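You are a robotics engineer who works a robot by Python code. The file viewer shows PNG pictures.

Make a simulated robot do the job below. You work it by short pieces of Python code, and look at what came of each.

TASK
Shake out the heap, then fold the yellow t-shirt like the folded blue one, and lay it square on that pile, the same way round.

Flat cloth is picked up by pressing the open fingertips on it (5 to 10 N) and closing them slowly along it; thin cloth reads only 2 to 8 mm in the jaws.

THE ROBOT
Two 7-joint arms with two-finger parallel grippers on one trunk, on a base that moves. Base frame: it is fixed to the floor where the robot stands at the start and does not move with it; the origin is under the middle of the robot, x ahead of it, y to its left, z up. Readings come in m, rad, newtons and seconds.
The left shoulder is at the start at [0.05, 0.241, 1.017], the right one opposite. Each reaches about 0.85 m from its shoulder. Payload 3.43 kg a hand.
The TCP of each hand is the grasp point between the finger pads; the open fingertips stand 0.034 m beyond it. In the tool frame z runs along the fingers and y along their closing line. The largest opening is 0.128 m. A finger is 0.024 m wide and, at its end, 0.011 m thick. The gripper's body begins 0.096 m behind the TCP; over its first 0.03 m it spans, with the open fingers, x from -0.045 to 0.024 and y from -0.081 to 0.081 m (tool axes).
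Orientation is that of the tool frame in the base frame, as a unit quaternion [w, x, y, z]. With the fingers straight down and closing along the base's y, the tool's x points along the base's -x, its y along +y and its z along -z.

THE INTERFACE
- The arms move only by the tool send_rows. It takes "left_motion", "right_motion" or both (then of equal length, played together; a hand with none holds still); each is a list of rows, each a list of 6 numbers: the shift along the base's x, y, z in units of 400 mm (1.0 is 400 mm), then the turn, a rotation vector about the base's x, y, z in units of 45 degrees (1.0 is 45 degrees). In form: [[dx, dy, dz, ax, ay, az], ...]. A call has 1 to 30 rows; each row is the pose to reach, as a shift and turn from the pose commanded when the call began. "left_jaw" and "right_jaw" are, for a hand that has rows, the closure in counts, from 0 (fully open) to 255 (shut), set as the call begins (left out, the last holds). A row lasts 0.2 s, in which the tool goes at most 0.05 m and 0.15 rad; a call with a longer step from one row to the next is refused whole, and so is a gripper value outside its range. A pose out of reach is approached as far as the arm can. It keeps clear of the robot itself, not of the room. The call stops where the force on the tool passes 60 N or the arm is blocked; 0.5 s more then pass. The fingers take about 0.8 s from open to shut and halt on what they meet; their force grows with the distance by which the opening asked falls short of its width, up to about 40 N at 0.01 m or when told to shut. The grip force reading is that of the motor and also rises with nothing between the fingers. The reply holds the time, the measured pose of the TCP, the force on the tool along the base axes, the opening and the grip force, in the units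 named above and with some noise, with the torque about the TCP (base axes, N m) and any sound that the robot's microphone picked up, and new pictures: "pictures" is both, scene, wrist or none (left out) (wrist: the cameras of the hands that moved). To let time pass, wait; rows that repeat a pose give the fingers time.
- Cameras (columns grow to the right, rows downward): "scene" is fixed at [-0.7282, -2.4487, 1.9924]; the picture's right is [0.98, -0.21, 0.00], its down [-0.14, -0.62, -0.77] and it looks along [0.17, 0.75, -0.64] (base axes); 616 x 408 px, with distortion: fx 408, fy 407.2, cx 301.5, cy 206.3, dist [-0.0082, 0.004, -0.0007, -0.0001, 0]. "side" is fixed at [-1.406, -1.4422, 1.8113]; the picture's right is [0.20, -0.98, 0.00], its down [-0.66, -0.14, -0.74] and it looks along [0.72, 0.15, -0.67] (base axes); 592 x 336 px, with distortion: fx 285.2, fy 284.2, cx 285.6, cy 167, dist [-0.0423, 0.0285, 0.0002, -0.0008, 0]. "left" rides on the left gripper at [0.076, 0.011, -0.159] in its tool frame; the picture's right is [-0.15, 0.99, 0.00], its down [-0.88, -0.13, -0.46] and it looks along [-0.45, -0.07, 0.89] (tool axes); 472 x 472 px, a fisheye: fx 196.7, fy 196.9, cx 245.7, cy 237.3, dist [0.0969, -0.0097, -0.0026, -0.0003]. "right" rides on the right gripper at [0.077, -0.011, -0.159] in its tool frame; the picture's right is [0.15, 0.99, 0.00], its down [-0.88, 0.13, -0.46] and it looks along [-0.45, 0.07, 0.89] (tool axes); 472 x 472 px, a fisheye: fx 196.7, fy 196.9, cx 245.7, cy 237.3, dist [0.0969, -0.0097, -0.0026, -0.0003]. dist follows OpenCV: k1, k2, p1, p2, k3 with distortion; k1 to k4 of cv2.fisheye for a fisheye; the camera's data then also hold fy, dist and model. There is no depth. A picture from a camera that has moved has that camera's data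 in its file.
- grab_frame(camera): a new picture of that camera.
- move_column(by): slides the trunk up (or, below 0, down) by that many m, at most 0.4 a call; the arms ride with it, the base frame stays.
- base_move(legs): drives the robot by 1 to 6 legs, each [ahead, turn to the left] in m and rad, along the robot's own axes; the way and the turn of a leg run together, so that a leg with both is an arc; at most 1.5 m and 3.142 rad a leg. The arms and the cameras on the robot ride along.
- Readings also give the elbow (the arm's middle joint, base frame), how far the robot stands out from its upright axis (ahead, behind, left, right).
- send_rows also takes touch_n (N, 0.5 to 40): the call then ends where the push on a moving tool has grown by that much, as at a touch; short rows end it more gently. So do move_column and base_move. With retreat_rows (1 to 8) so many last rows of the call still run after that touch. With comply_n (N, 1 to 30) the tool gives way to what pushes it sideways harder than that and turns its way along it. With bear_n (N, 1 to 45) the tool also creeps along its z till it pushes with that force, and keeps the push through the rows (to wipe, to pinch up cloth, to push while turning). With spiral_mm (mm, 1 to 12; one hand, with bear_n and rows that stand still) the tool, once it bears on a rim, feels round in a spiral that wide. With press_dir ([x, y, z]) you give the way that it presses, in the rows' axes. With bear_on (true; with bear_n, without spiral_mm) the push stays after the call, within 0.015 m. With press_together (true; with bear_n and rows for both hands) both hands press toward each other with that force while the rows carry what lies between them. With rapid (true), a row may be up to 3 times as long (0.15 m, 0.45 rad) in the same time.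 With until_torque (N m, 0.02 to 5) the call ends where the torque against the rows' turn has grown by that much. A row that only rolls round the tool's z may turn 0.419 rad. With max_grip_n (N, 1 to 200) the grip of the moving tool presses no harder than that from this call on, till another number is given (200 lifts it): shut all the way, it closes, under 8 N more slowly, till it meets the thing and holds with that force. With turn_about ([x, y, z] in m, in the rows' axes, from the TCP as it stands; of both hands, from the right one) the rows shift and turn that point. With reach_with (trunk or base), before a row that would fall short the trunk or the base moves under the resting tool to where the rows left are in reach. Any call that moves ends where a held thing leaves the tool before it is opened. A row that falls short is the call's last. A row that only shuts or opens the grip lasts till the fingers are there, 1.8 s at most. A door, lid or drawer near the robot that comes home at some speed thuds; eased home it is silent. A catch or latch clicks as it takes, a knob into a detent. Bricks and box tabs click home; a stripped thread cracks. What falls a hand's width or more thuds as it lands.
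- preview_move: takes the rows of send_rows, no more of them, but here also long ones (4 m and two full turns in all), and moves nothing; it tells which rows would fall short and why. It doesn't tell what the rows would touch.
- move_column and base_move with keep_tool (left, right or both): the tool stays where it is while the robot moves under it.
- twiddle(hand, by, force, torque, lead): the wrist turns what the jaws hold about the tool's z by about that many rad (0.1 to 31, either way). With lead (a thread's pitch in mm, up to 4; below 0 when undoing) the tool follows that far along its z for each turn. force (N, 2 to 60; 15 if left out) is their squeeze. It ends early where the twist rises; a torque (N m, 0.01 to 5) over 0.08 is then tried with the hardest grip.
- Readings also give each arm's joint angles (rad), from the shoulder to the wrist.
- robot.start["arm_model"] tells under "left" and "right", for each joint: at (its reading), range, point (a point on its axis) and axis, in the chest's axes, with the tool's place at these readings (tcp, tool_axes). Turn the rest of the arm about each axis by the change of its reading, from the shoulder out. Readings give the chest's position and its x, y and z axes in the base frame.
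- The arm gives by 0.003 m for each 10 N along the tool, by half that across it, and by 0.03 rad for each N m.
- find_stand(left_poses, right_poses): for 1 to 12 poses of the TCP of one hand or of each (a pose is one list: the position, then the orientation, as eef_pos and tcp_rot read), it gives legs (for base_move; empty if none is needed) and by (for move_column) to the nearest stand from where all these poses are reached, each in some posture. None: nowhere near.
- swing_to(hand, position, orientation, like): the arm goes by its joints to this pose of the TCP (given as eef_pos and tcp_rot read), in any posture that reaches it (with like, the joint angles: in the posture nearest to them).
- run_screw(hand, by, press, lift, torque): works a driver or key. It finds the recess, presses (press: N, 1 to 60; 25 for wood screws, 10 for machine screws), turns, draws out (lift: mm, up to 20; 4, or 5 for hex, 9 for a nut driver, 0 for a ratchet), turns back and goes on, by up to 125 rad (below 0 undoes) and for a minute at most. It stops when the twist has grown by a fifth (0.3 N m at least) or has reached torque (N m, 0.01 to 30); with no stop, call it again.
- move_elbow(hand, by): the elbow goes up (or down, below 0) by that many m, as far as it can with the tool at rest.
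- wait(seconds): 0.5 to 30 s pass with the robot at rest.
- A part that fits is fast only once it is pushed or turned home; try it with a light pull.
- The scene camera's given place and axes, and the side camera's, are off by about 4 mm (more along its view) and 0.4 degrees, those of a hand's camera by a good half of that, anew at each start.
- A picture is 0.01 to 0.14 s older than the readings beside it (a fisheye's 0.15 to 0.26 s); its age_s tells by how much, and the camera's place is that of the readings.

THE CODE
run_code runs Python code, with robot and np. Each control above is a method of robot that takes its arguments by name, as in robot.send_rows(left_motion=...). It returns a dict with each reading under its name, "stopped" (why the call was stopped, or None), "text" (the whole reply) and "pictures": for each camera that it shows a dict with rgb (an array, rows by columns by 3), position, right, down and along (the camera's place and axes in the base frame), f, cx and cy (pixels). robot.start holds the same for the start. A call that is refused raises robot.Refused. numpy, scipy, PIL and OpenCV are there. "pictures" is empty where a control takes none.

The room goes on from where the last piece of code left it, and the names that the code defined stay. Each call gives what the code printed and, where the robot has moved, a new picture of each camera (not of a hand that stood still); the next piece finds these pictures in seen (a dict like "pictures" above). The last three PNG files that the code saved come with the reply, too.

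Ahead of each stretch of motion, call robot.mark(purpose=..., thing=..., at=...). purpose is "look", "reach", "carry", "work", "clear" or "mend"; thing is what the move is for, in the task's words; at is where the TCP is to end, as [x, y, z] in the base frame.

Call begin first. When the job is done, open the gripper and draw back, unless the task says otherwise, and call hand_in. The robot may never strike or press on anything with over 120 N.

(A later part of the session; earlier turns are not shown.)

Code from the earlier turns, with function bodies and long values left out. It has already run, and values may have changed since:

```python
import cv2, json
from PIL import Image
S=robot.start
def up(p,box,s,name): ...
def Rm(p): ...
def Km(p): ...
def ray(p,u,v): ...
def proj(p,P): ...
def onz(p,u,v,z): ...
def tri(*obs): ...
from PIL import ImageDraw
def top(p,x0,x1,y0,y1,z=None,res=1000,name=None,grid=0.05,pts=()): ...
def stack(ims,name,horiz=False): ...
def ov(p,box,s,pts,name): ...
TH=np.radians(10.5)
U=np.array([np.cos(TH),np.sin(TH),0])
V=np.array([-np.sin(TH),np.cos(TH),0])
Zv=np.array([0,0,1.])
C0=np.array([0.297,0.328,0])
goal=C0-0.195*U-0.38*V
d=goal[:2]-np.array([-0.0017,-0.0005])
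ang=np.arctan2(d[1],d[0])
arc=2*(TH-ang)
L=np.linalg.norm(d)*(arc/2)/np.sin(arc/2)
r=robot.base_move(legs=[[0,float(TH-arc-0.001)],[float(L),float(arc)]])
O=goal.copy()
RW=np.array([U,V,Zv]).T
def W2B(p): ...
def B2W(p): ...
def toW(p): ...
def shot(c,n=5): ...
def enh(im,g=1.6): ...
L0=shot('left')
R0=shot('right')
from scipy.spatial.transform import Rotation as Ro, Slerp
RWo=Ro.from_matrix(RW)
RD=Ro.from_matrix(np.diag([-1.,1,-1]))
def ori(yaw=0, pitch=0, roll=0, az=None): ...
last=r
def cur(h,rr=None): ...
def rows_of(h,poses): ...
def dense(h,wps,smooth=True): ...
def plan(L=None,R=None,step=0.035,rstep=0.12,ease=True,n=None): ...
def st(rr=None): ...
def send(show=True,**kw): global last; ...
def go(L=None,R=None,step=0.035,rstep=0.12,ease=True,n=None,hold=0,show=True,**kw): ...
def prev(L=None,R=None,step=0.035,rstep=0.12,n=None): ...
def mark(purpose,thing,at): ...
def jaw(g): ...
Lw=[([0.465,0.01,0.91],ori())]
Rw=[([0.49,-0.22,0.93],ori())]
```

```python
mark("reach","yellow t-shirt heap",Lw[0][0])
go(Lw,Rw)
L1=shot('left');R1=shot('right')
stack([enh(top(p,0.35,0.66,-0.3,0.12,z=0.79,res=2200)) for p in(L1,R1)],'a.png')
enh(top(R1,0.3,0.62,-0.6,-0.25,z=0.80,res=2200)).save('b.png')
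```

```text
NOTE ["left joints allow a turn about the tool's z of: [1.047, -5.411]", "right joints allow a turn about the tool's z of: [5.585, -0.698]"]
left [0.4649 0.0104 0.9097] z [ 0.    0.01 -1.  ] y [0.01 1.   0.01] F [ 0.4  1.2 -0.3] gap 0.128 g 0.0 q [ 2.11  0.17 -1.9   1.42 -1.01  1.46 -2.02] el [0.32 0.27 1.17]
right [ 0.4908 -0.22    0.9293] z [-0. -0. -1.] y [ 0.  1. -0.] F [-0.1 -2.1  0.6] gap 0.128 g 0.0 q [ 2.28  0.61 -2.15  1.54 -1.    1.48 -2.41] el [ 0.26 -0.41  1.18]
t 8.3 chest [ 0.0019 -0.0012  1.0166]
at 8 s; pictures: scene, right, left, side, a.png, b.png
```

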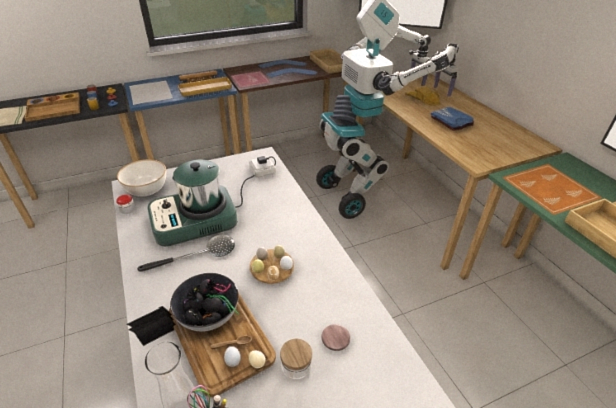

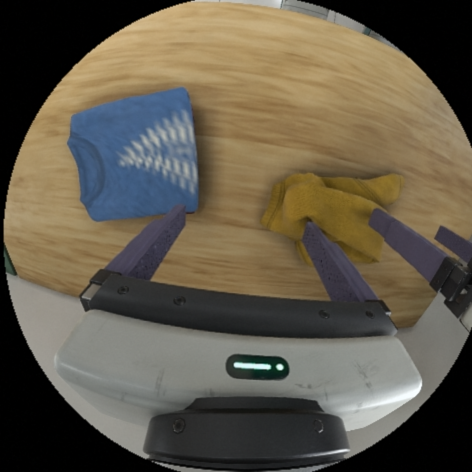

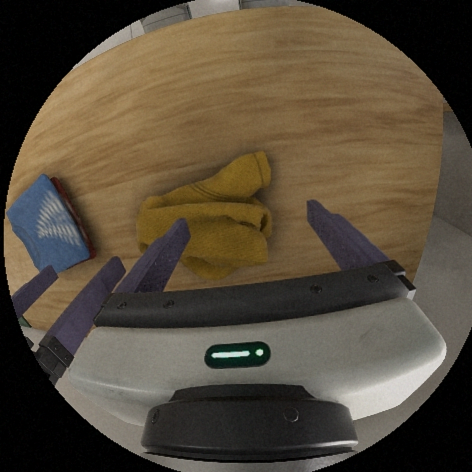

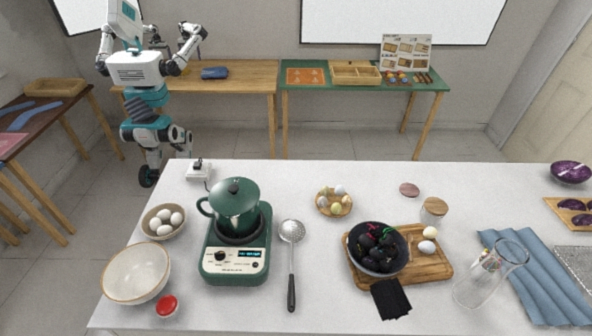

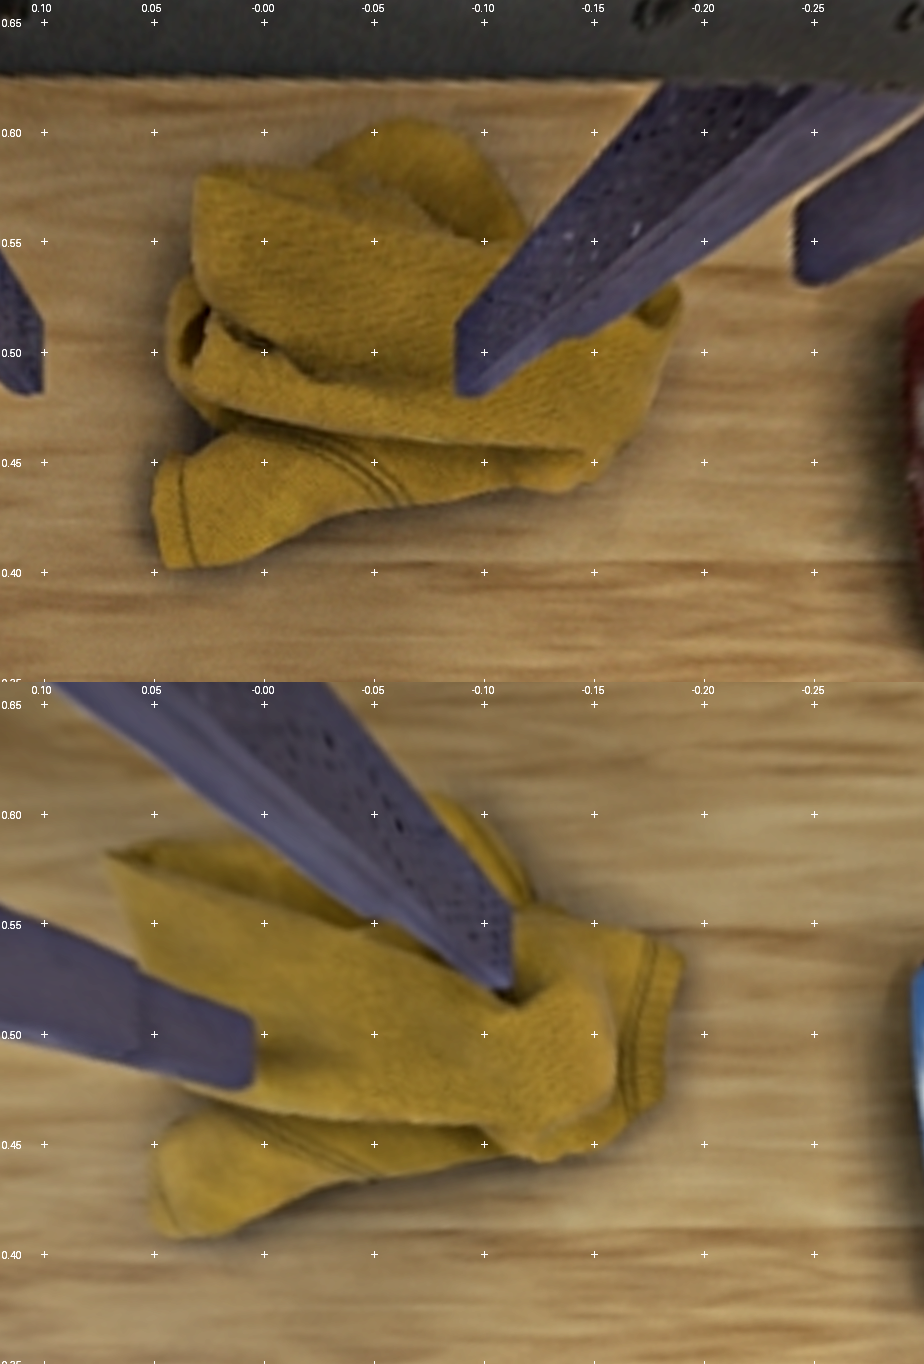

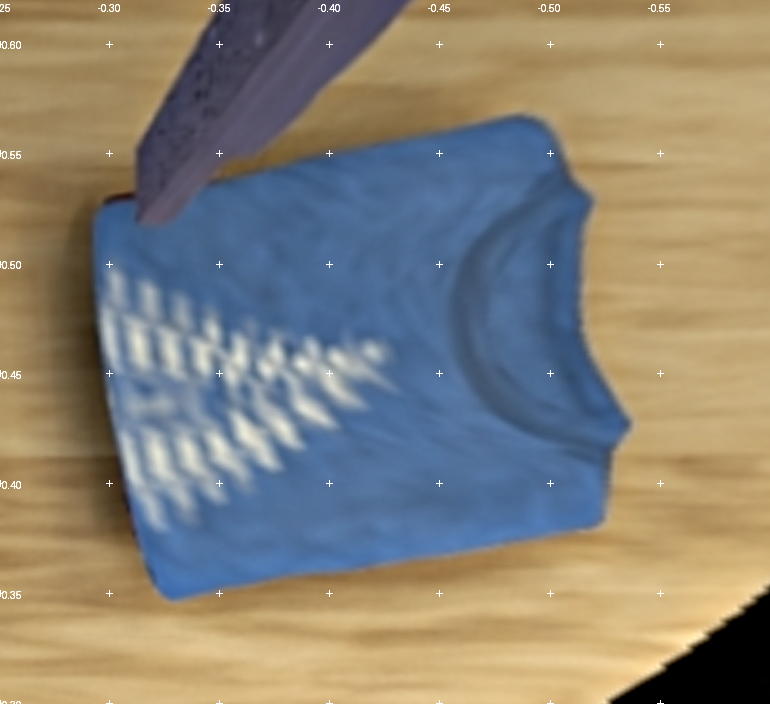

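```python
def crop(p,box,s,name=None,g=1.8,ticks=10):
    im=Image.fromarray(p['rgb']).crop(box); im=im.resize((im.width*s,im.height*s),Image.BICUBIC)
    a=np.asarray(im).astype(np.float32); b=cv2.GaussianBlur(a,(0,0),8*s)
    im=Image.fromarray(np.clip(b*1.3+(a-b)*g*1.3,0,255).astype(np.uint8)); d=ImageDraw.Draw(im)
    if ticks:
        for u in range(-(-box[0]//ticks)*ticks,box[2],ticks):
            x=(u+.5-box[0])*s; d.line([x,0,x,5],fill='white'); d.text((x-8,6),str(u),fill='white')
        for v in range(-(-box[1]//ticks)*ticks,box[3],ticks):
            y=(v+.5-box[1])*s; d.line([0,y,5,y],fill='white'); d.text((7,y-5),str(v),fill='white')
    if name: im.save(name)
    return im
crop(L1,(125,140,285,290),7,'a.png'); crop(R1,(250,160,410,275),7,'b.png')
stack([crop(L1,(0,165,110,285),6),crop(R1,(55,75,210,230),5)],'c.png',True)
```

```text
at 8 s; pictures: a.png, b.png, c.png
```

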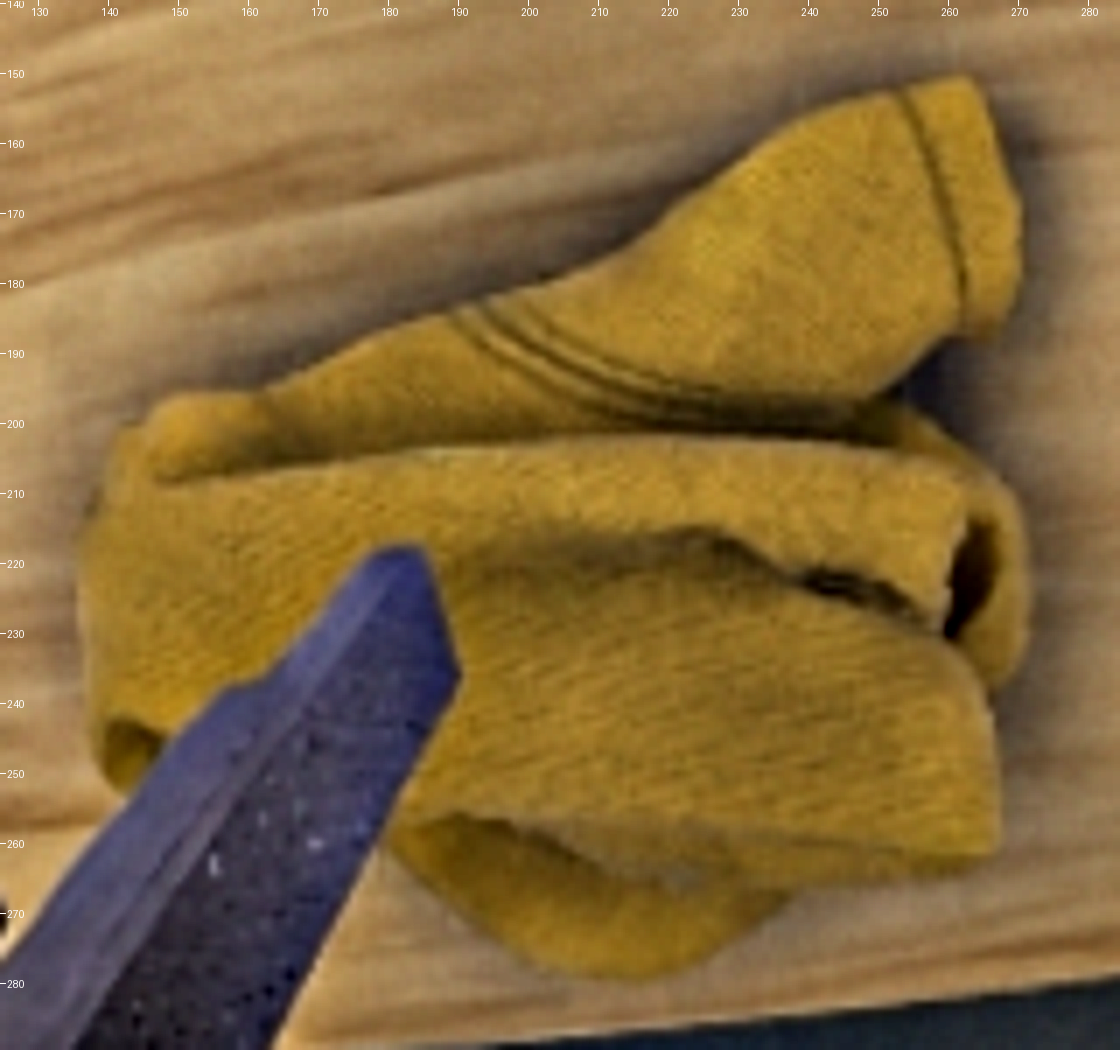

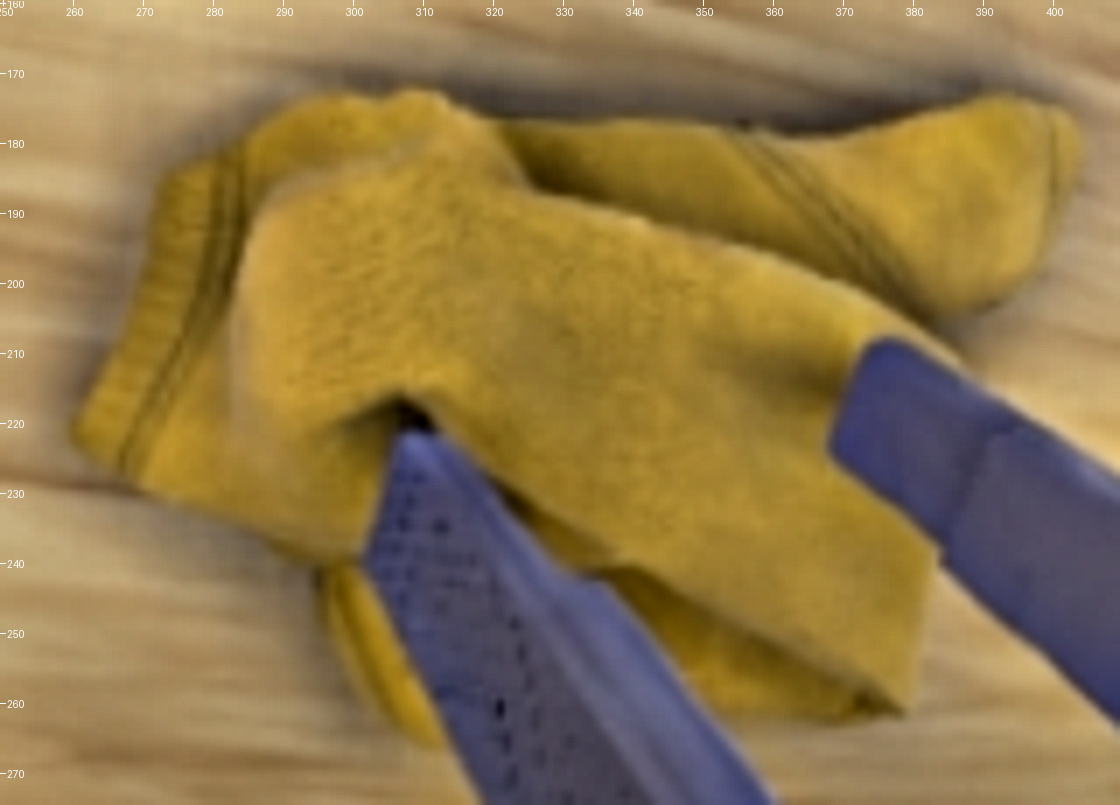

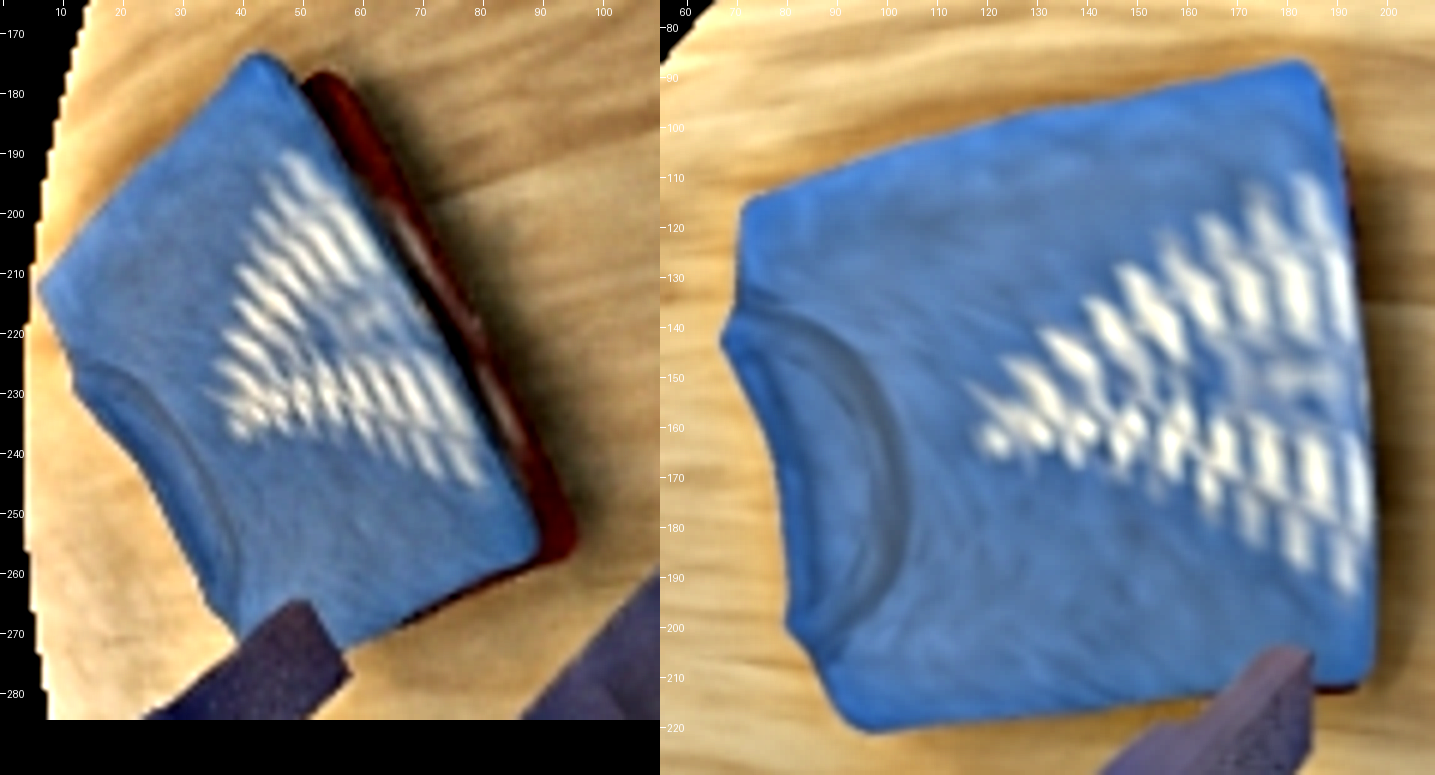

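```python
for n,a,b in [('cuff line near',(253,153),(399,175)),('seam',(192,183),(355,177)),('topcorner',(267,261),(379,261)),('rt corner',(141,252),(260,221)),('blue nl',(43,173),(183,87)),('blue nr',(6.5,212),(72,115)),('fern tip',(39.5,236.5),(122,163)),('collar',(12,229),(67,143)),('blue fl',(89,256),(196,209))]:
    print(n,tri((L1,*a),(R1,*b)))
stack([top(p,0.3,0.62,-0.6,-0.25,z=0.812,res=1500) for p in(L0,L1,R1)],'a.png',True)
```

```text
cuff line near (array([0.4056, 0.0304, 0.795 ]), [0.0026, 0.0026])
seam (array([ 0.4301, -0.0585,  0.8017]), [0.0019, 0.0019])
topcorner (array([0.5554, 0.0294, 0.8297]), [0.0027, 0.0027])
rt corner (array([ 0.5326, -0.1905,  0.7868]), [0.0015, 0.0015])
blue nl (array([ 0.346 , -0.3259,  0.8044]), [0.0025, 0.0025])
blue nr (array([ 0.379 , -0.5191,  0.803 ]), [0.0025, 0.0025])
fern tip (array([ 0.4554, -0.4126,  0.8106]), [0.0033, 0.0033])
collar (array([ 0.4227, -0.536 ,  0.8   ]), [0.0047, 0.0047])
blue fl (array([ 0.5159, -0.2923,  0.8102]), [0.0031, 0.0031])
at 8 s; pictures: a.png
```

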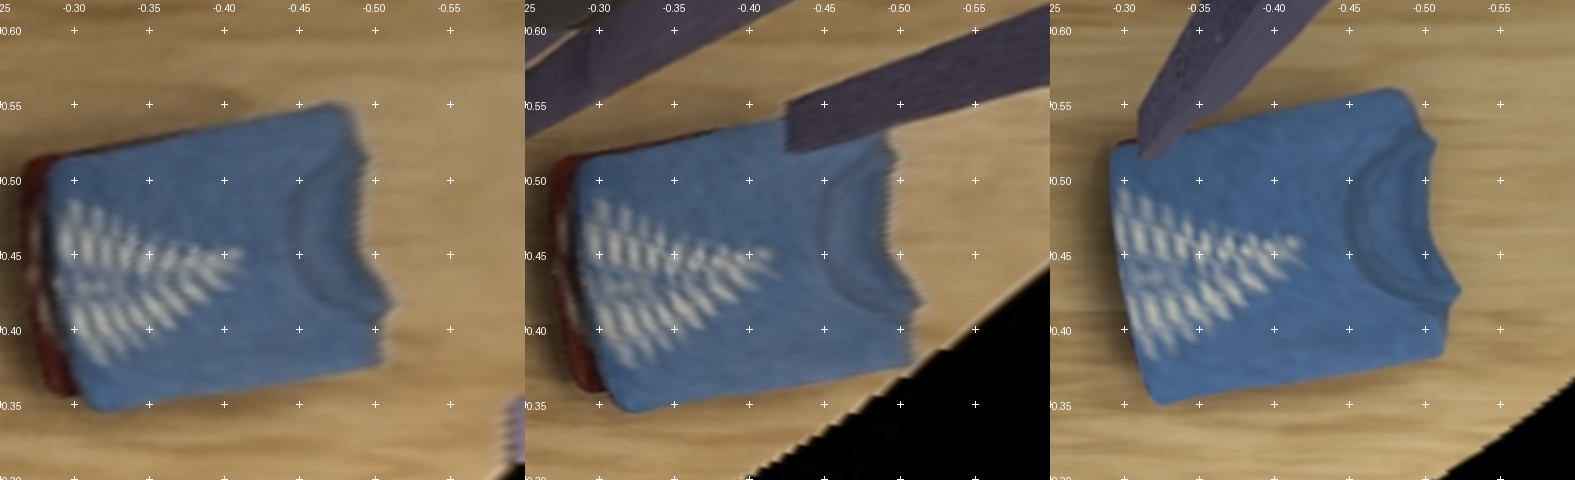

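```python
g=np.array([0.423,0.008])
mark("reach","yellow t-shirt sleeve",[*g,0.81])
go(L=[([*g,0.86],ori()),([*g,0.828],ori())],left_jaw=jaw(0.062),show=False)
go(L=[([*g,0.798],ori())],step=0.005,ease=False,touch_n=6)
Lx=shot('left',2); crop(Lx,(140,120,340,300),4,'a.png')
```

```text
NOTE ["left joints allow a turn about the tool's z of: [1.222, -5.236]"]
NOTE ["left joints allow a turn about the tool's z of: [1.222, -5.236]", "stopped in row 5 (left hand): the force on the tool changed by as much as was asked; the commanded pose now lies on the row's line, as far along as the tool got"]
STOPPED stopped in row 5 (left hand): the force on the tool changed by as much as was asked; the commanded pose now lies on the row's line, as far along as the tool got
left [0.4238 0.0073 0.8194] z [-0.   -0.01 -1.  ] y [-0.    1.   -0.01] F [-1.5  1.9  4. ] gap 0.0624 g 0.0 q [ 2.03  0.2  -1.99  1.68 -1.13  1.23 -1.83] el [0.33 0.28 1.14]
right [ 0.4903 -0.2199  0.9298] z [ 0. -0. -1.] y [ 0.  1. -0.] F [ 0.4 -1.7  0.4] gap 0.128 g 0.0 q [ 2.29  0.61 -2.15  1.55 -1.    1.48 -2.4 ] el [ 0.26 -0.41  1.18]
t 11.1 chest [ 0.0017 -0.0013  1.0166]
at 11 s; pictures: scene, left, side, a.png
```

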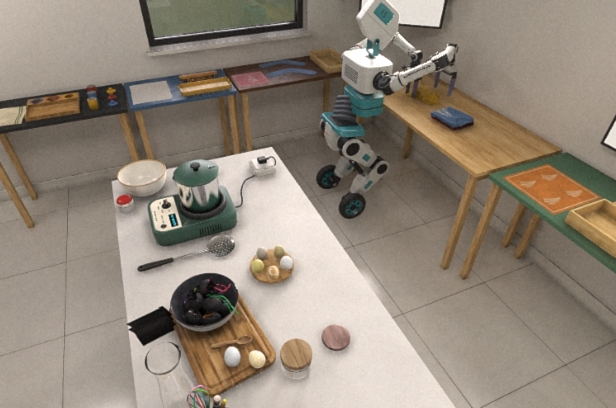

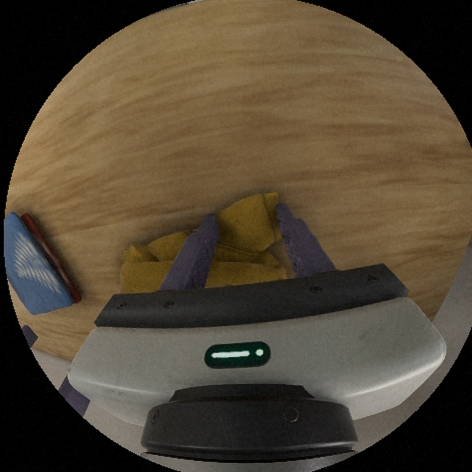

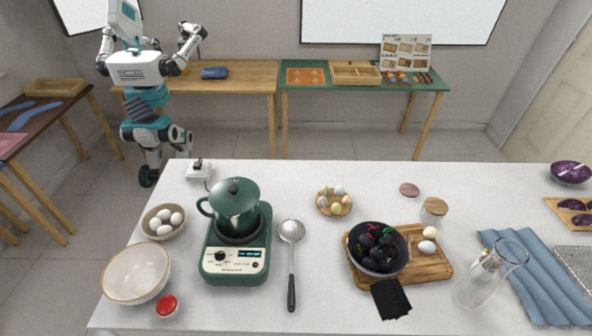

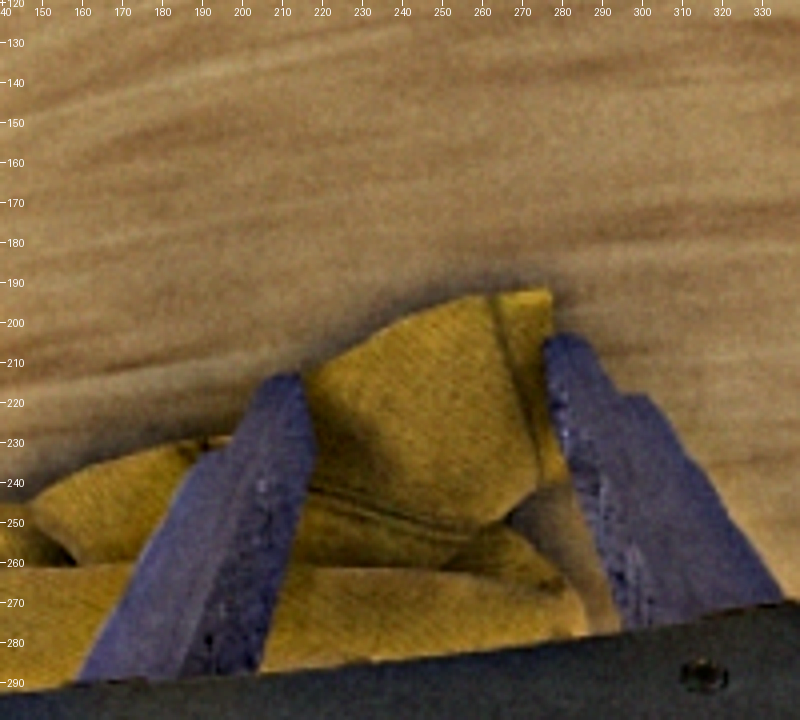

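```python
Z6=[0,0,0,0,0,0]
mark("work","yellow t-shirt sleeve",cur('left')[0])
send(left_motion=[Z6]*8,left_jaw=255,bear_n=7,max_grip_n=7)
Lx=shot('left',2); crop(Lx,(140,120,340,300),4,'a.png')
```

```text
NOTE ["left joints allow a turn about the tool's z of: [1.222, -5.236]"]
left [0.4232 0.0067 0.8175] z [-0.   -0.01 -1.  ] y [-0.    1.   -0.01] F [-1.1 -0.4  7.1] gap 0.0122 g 4.0 q [ 2.02  0.2  -1.99  1.67 -1.13  1.23 -1.83] el [0.33 0.28 1.14]
right [ 0.4902 -0.2199  0.93  ] z [ 0. -0. -1.] y [ 0.  1. -0.] F [ 0.7 -1.8  0.3] gap 0.128 g 0.0 q [ 2.29  0.61 -2.15  1.55 -1.    1.48 -2.4 ] el [ 0.26 -0.41  1.18]
t 17.3 chest [ 0.0016 -0.0013  1.0167]
at 17 s; pictures: scene, left, side, a.png
```

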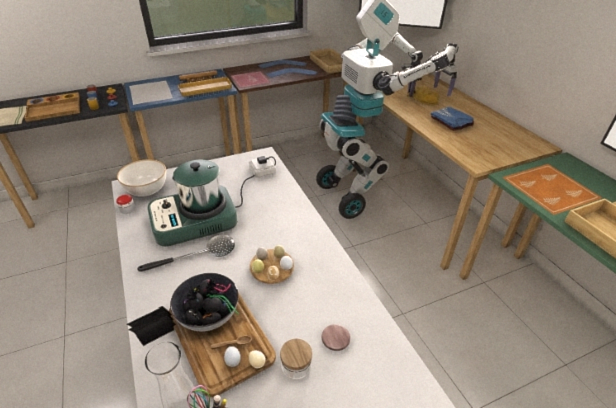

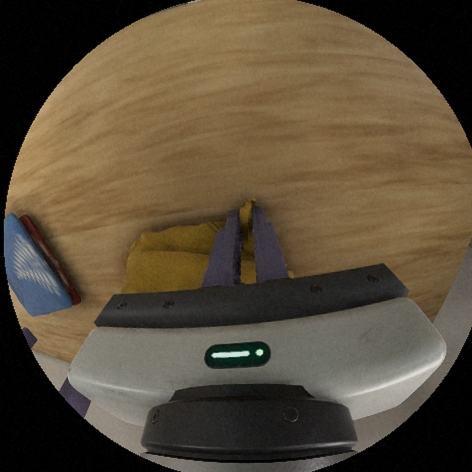

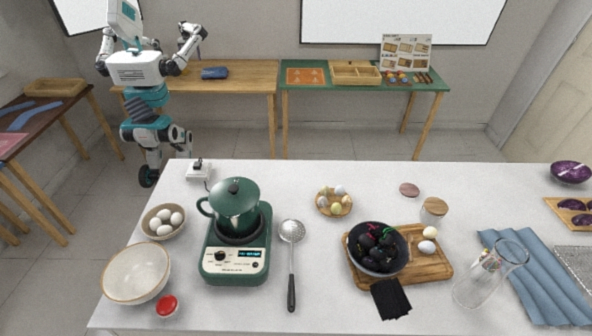

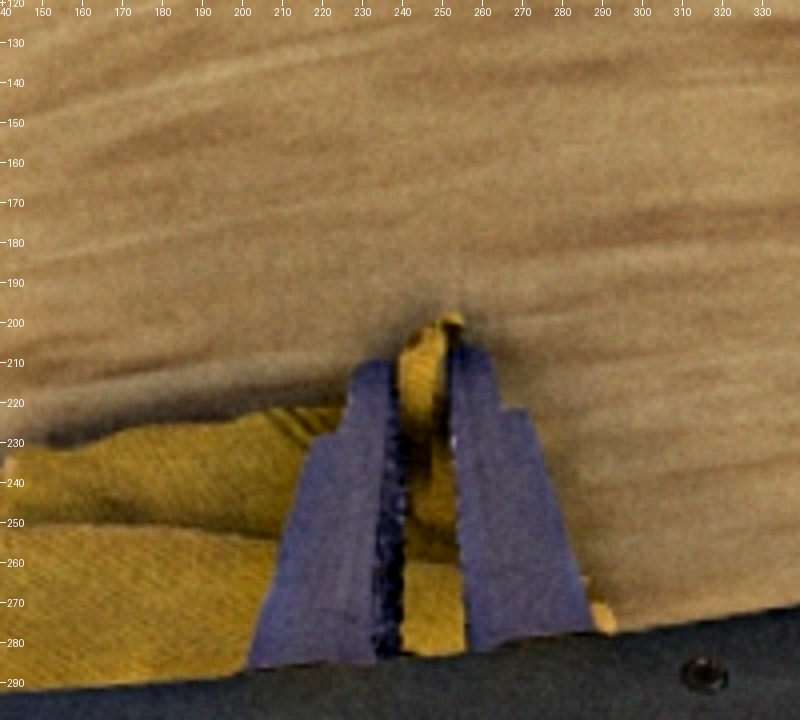

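```python
def aim(zdir,ydir):
    z=np.array(zdir,float);z/=np.linalg.norm(z); y=np.array(ydir,float); y-=z*(y@z); y/=np.linalg.norm(y)
    return Ro.from_matrix(np.array([np.cross(y,z),y,z]).T)
def oyp(yaw,pitch,spin=0):
    # lean by pitch toward the heading yaw; spin about the tool's own z
    return Ro.from_euler('z',yaw,degrees=True)*Ro.from_rotvec(np.radians([0,-pitch,0]))*RD*Ro.from_euler('z',spin,degrees=True)
Lw=[([0.43,0.01,0.92],ori()),([0.49,0.04,1.12],oyp(-10,30)),([0.53,0.09,1.34],oyp(-20,65))]
Rw=[([0.47,-0.22,0.96],oyp(10,10)),([0.43,-0.20,1.0],oyp(30,40)),([0.38,-0.17,1.02],oyp(52,75))]
prev(Lw,Rw)
print(len(plan(Lw,Rw)['left_motion']))
```

```text
right hand would fall short: row 16, 17 (row 16: joint 4, 7 at its end (1 is at the shoulder); short by 0.007 m and 0.087 rad; another posture of the arm reaches the last pose; with reach_with the robot looks for a place from which the rows are in reach)
17
at 17 s; pictures: scene, side
```

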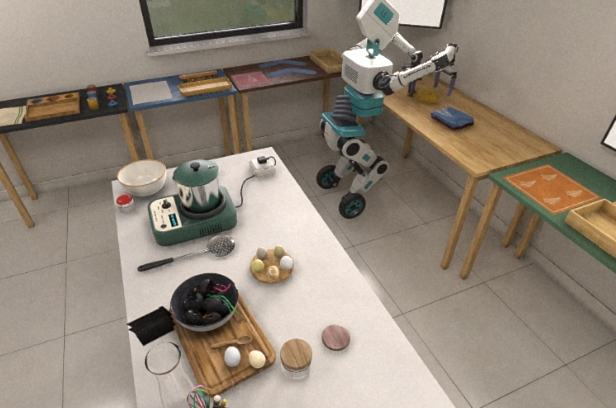

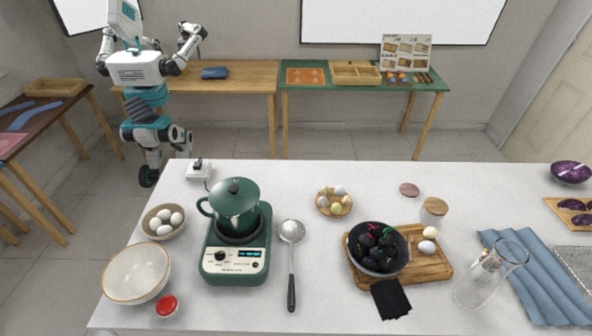

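```python
AM=S['arm_model']
def fk(h,q,chest=None,jac=False):
    m=AM[h]; R=np.eye(3); t=np.zeros(3); pts=[];axs=[]
    for i in range(7):
        a=np.array(m['axis'][i]);a/=np.linalg.norm(a);p=np.array(m['point'][i])
        pts.append(R@p+t);axs.append(R@a)
        Ri=Ro.from_rotvec(a*(q[i]-m['at'][i])).as_matrix(); t=t+R@(p-Ri@p); R=R@Ri
    if chest is None:
        Rc=RW.T@np.array(last['chest axes']).T; pc=B2W(last['chest position'])
    else: Rc,pc=chest
    tcp=Rc@(R@np.array(m['tcp'])+t)+pc; Rt=Rc@R@np.array(m['tool_axes']).T
    pts=np.array(pts)@Rc.T+pc; axs=np.array(axs)@Rc.T
    return tcp,Rt,pts,axs
def ik(h,p,R,q0,chest=None,it=60):
    q=np.array(q0,float); lim=np.array(AM[h]['range']); mid=lim.mean(1); sp=(lim[:,1]-lim[:,0])/2
    for k in range(it):
        t,Rt,pts,axs=fk(h,q,chest)
        e=np.r_[p-t,0.3*(R*Ro.from_matrix(Rt).inv()).as_rotvec()]
        J=np.vstack([np.cross(axs,t-pts).T,0.3*axs.T])
        Jp=J.T@np.linalg.inv(J@J.T+1e-4*np.eye(6))
        g=-((q-mid)/sp)**5/sp
        dq=Jp@e+(np.eye(7)-Jp@J)@g*(0.1 if k<it-15 else 0)
        q=np.clip(q+dq*min(1,0.3/np.abs(dq).max()),lim[:,0]+.03,lim[:,1]-.03)
    return q,np.linalg.norm(e),pts[3]
def tryp(h,wps,chest=None):
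    q=last[h+'_joint angles']
    for p,R in wps:
        q,e,el=ik(h,np.array(p,float),R,q,chest); print(h,np.round(p,3),'err %.3f'%e,q.round(2),'el',el.round(2))
print(fk('left',last['left_joint angles'])[0],cur('left')[0])
tryp('left',Lw);tryp('right',Rw)
for Rw2 in ([([0.47,-0.22,0.96],oyp(10,10)),([0.44,-0.20,1.0],oyp(30,40,10)),([0.42,-0.17,1.02],oyp(60,70,30))],
            [([0.47,-0.22,0.96],oyp(10,10)),([0.44,-0.20,1.0],oyp(30,40)),([0.43,-0.17,1.02],oyp(65,70,0))]):
    tryp('right',Rw2); prev(Lw,Rw2)
```

```text
[0.4233 0.0065 0.8178] [0.4232 0.0067 0.8175]
left [0.43 0.01 0.92] err 0.000 [ 2.1   0.23 -1.8   1.55 -1.05  1.49 -1.89] el [0.32 0.29 1.17]
left [0.49 0.04 1.12] err 0.000 [ 2.37  0.34 -1.62  1.47 -1.28  1.56 -2.16] el [0.26 0.32 1.23]
left [0.53 0.09 1.34] err 0.000 [ 2.45  0.48 -1.38  1.29 -1.57  1.37 -2.52] el [0.23 0.36 1.24]
right [ 0.47 -0.22  0.96] err 0.000 [ 2.23  0.8  -1.87  1.77 -1.21  1.54 -2.4 ] el [ 0.23 -0.45  1.15]
right [ 0.43 -0.2   1.  ] err 0.000 [ 2.15  1.2  -1.56  2.25 -1.44  1.27 -2.54] el [ 0.16 -0.53  1.09]
right [ 0.38 -0.17  1.02] err 0.082 [ 2.62  1.74 -2.25  2.48 -1.28  0.6  -2.97] el [ 0.04 -0.55  0.98]
right [ 0.47 -0.22  0.96] err 0.000 [ 2.23  0.8  -1.87  1.77 -1.21  1.54 -2.4 ] el [ 0.23 -0.45  1.15]
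right [ 0.44 -0.2   1.  ] err 0.000 [ 2.15  1.18 -1.58  2.22 -1.45  1.25 -2.38] el [ 0.16 -0.52  1.09]
right [ 0.42 -0.17  1.02] err 0.027 [ 1.6   1.5  -1.28  2.26 -0.93  0.65 -2.97] el [ 0.09 -0.55  1.02]
every row is in reach
right [ 0.47 -0.22  0.96] err 0.000 [ 2.23  0.8  -1.87  1.77 -1.21  1.54 -2.4 ] el [ 0.23 -0.45  1.15]
right [ 0.44 -0.2   1.  ] err 0.000 [ 2.14  1.18 -1.57  2.22 -1.45  1.26 -2.56] el [ 0.16 -0.52  1.09]
right [ 0.43 -0.17  1.02] err 0.133 [ 0.63  0.9   0.    2.15 -1.33  1.27 -2.97] el [ 0.17 -0.49  0.88]
right hand would fall short: row 14, 15, 16, 17 (row 14: joint 7 at its end (1 is at the shoulder); short by 0.005 m and 0.105 rad; another posture of the arm reaches the last pose; with reach_with the robot looks for a place from which the rows are in reach)
at 17 s; pictures: scene, side
```

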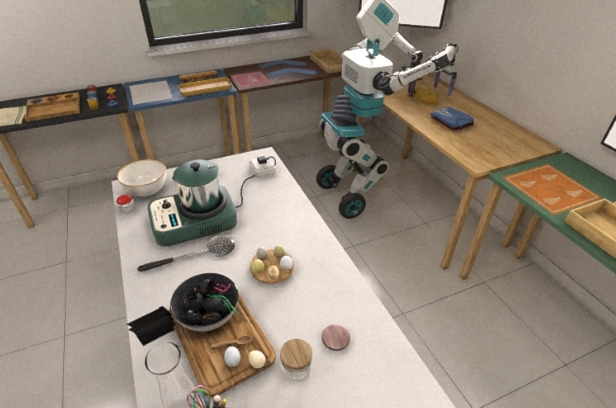

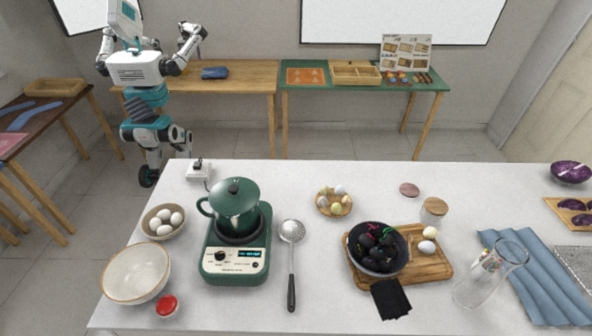

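```python
Rw=[([0.47,-0.22,0.96],oyp(10,10)),([0.44,-0.21,1.0],oyp(30,40,15)),([0.42,-0.19,1.02],oyp(58,70,35))]
mark("work","shake out the heap",Lw[-1][0])
send(left_motion=[Z6]*2,left_jaw=255,max_grip_n=30,show=False)
print(last['left_finger_gap'],last['left_grasp_force'])
go(Lw,Rw)
R2=shot('right',3);Sc2=shot('scene',4);Sd2=shot('side',4)
stack([crop(Sc2,(380,0,480,130),6),crop(Sd2,(120,0,230,100),7)],'a.png',True)
crop(R2,(60,60,420,340),3,'b.png',ticks=20)
```

```text
NOTE ["left joints allow a turn about the tool's z of: [1.222, -5.236]"]
0.007 28.5
NOTE ["left joints allow a turn about the tool's z of: [0.349, -5.585]", "right joints allow a turn about the tool's z of: [5.934, 0.0]"]
left [0.5292 0.0903 1.337 ] z [ 0.85 -0.3  -0.43] y [0.34 0.94 0.  ] F [-0.8 -0.1  0.2] gap 0.0067 g 27.9 q [ 2.59  0.49 -1.62  1.3  -1.4   1.25 -2.52] el [0.2  0.37 1.26]
right [ 0.4202 -0.1899  1.02  ] z [ 0.5   0.8  -0.34] y [-0.59  0.6   0.54] F [ 1.1 -3.6 -0.6] gap 0.128 g 0.0 q [ 2.39  1.56 -2.07  2.26 -0.88  0.66 -3.02] el [ 0.07 -0.55  1.02]
t 22.2 chest [ 0.002  -0.0013  1.0167]
at 24 s; pictures: scene, right, left, side, a.png, b.png
```

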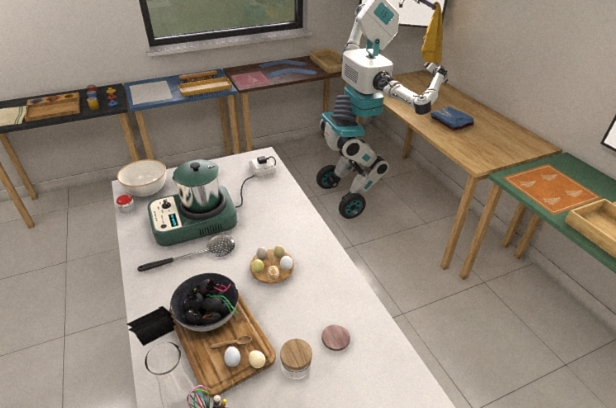

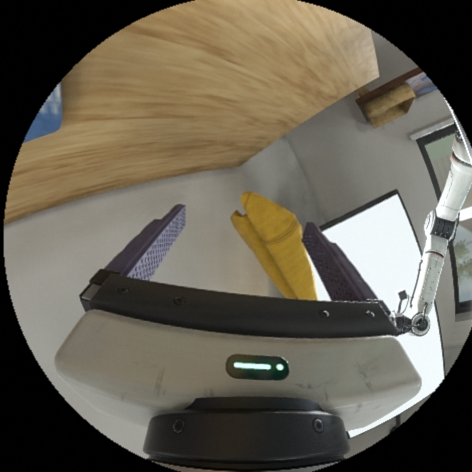

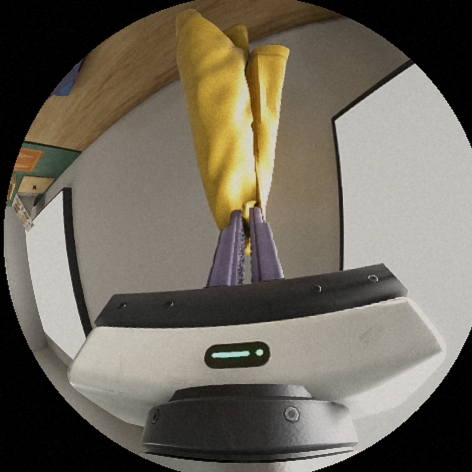

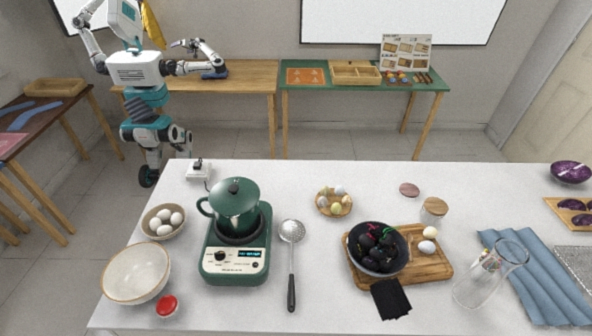

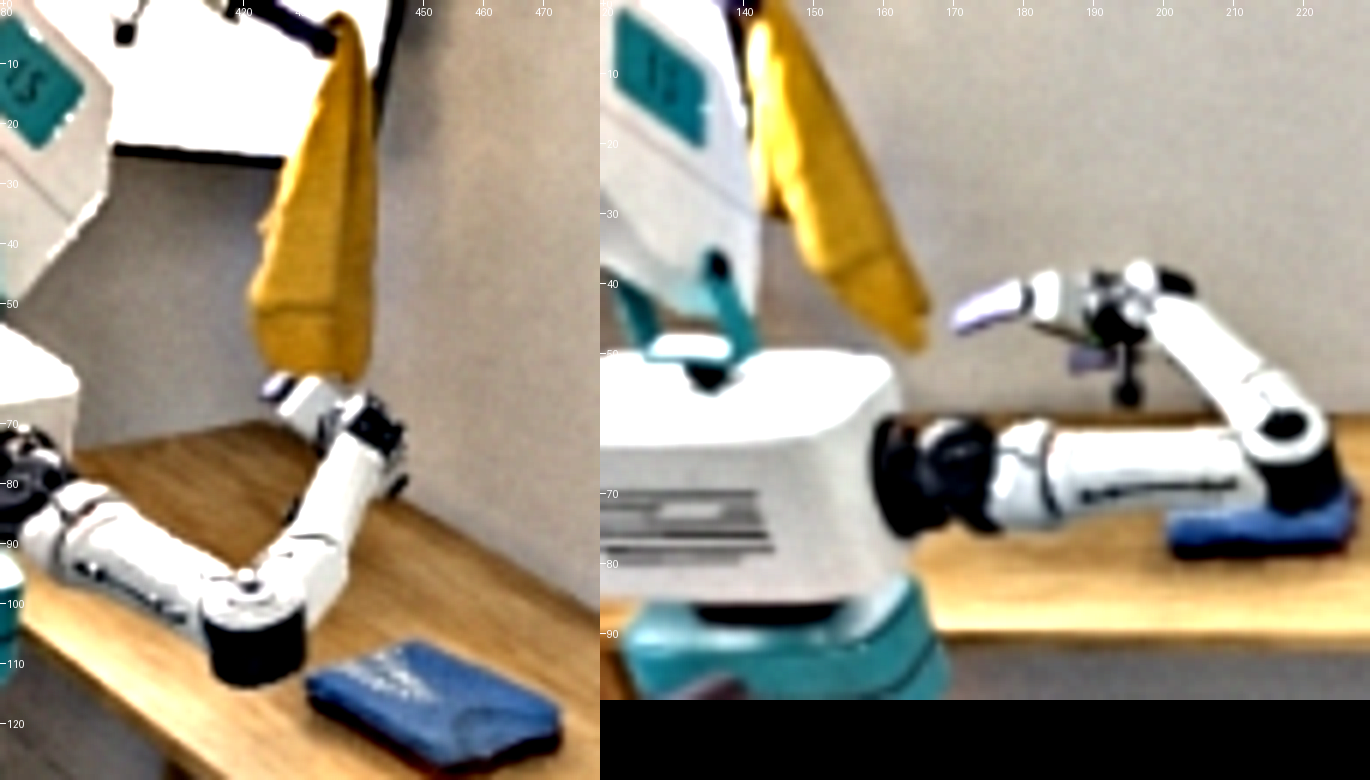

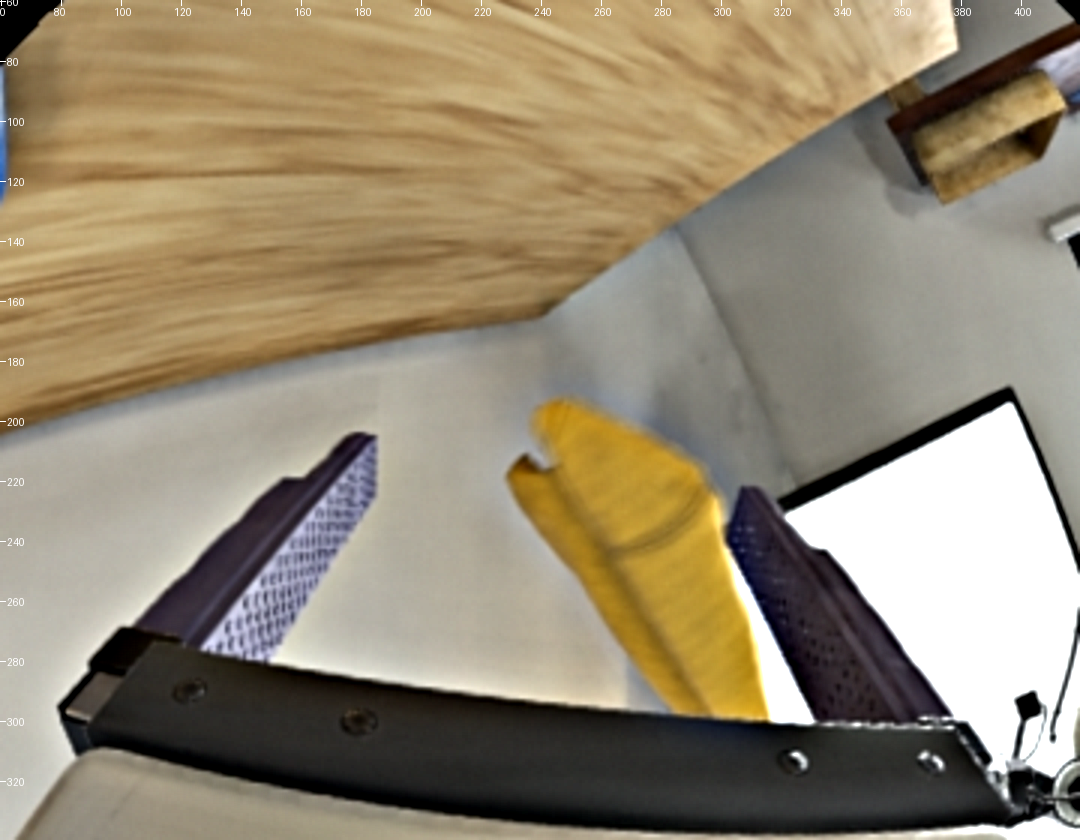

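```python
def view(p,target,half=0.2,size=700,up=(0,0,1),name=None,g=1.8,pts=(),tick=50):
    # upright pinhole view from the camera's place toward target; returns a camera dict
    o=np.array(p['position']); z=np.array(target,float)-o; D=np.linalg.norm(z); z/=D
    x=np.cross(z,up);x/=np.linalg.norm(x); y=np.cross(z,x); f=size/2/(half/D)
    uu,vv=np.meshgrid(np.arange(size),np.arange(size))
    Pn=o+z+((uu-size/2)/f)[...,None]*x+((vv-size/2)/f)[...,None]*y
    uv=proj(p,Pn).astype(np.float32)
    a=cv2.remap(p['rgb'],uv[...,0],uv[...,1],cv2.INTER_CUBIC)
    q=dict(position=o,right=x,down=y,along=z,f=f,fy=f,cx=size/2,cy=size/2,dist=np.zeros(5),model='radial',rgb=a)
    af=a.astype(np.float32); b=cv2.GaussianBlur(af,(0,0),20); im=Image.fromarray(np.clip(b+(af-b)*g,0,255).astype(np.uint8)); d=ImageDraw.Draw(im)
    for t in range(0,size,tick):
        d.line([t,0,t,6],fill='red');d.text((t+2,6),str(t),fill='red');d.line([0,t,6,t],fill='red');d.text((8,t-4),str(t),fill='red')
    for P_ in pts:
        u,v=proj(q,np.array(P_,float)); d.ellipse([u-4,v-4,u+4,v+4],outline='red')
    q['im']=im
    if name: im.save(name)
    return q
R2=shot('right',3);L2=shot('left',3);Sc2=shot('scene',4);Sd2=shot('side',4)
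T=[0.55,0.08,1.02]
vr=view(R2,T,0.16);vl=view(L2,T,0.16);vs=view(Sc2,[0.55,0.08,1.08],0.25);vd=view(Sd2,[0.55,0.08,1.08],0.25)
stack([vr['im'],vl['im']],'a.png',True);stack([vs['im'],vd['im']],'b.png',True)
print(R2['position'],L2['position'],Sc2['position'],Sd2['position'])
```

```text
[ 0.2995 -0.3187  1.0093] [0.3654 0.1609 1.3366] [-1.319  -2.1634  1.9924] [-1.8021 -1.0502  1.8113]
at 26 s; pictures: a.png, b.png
```

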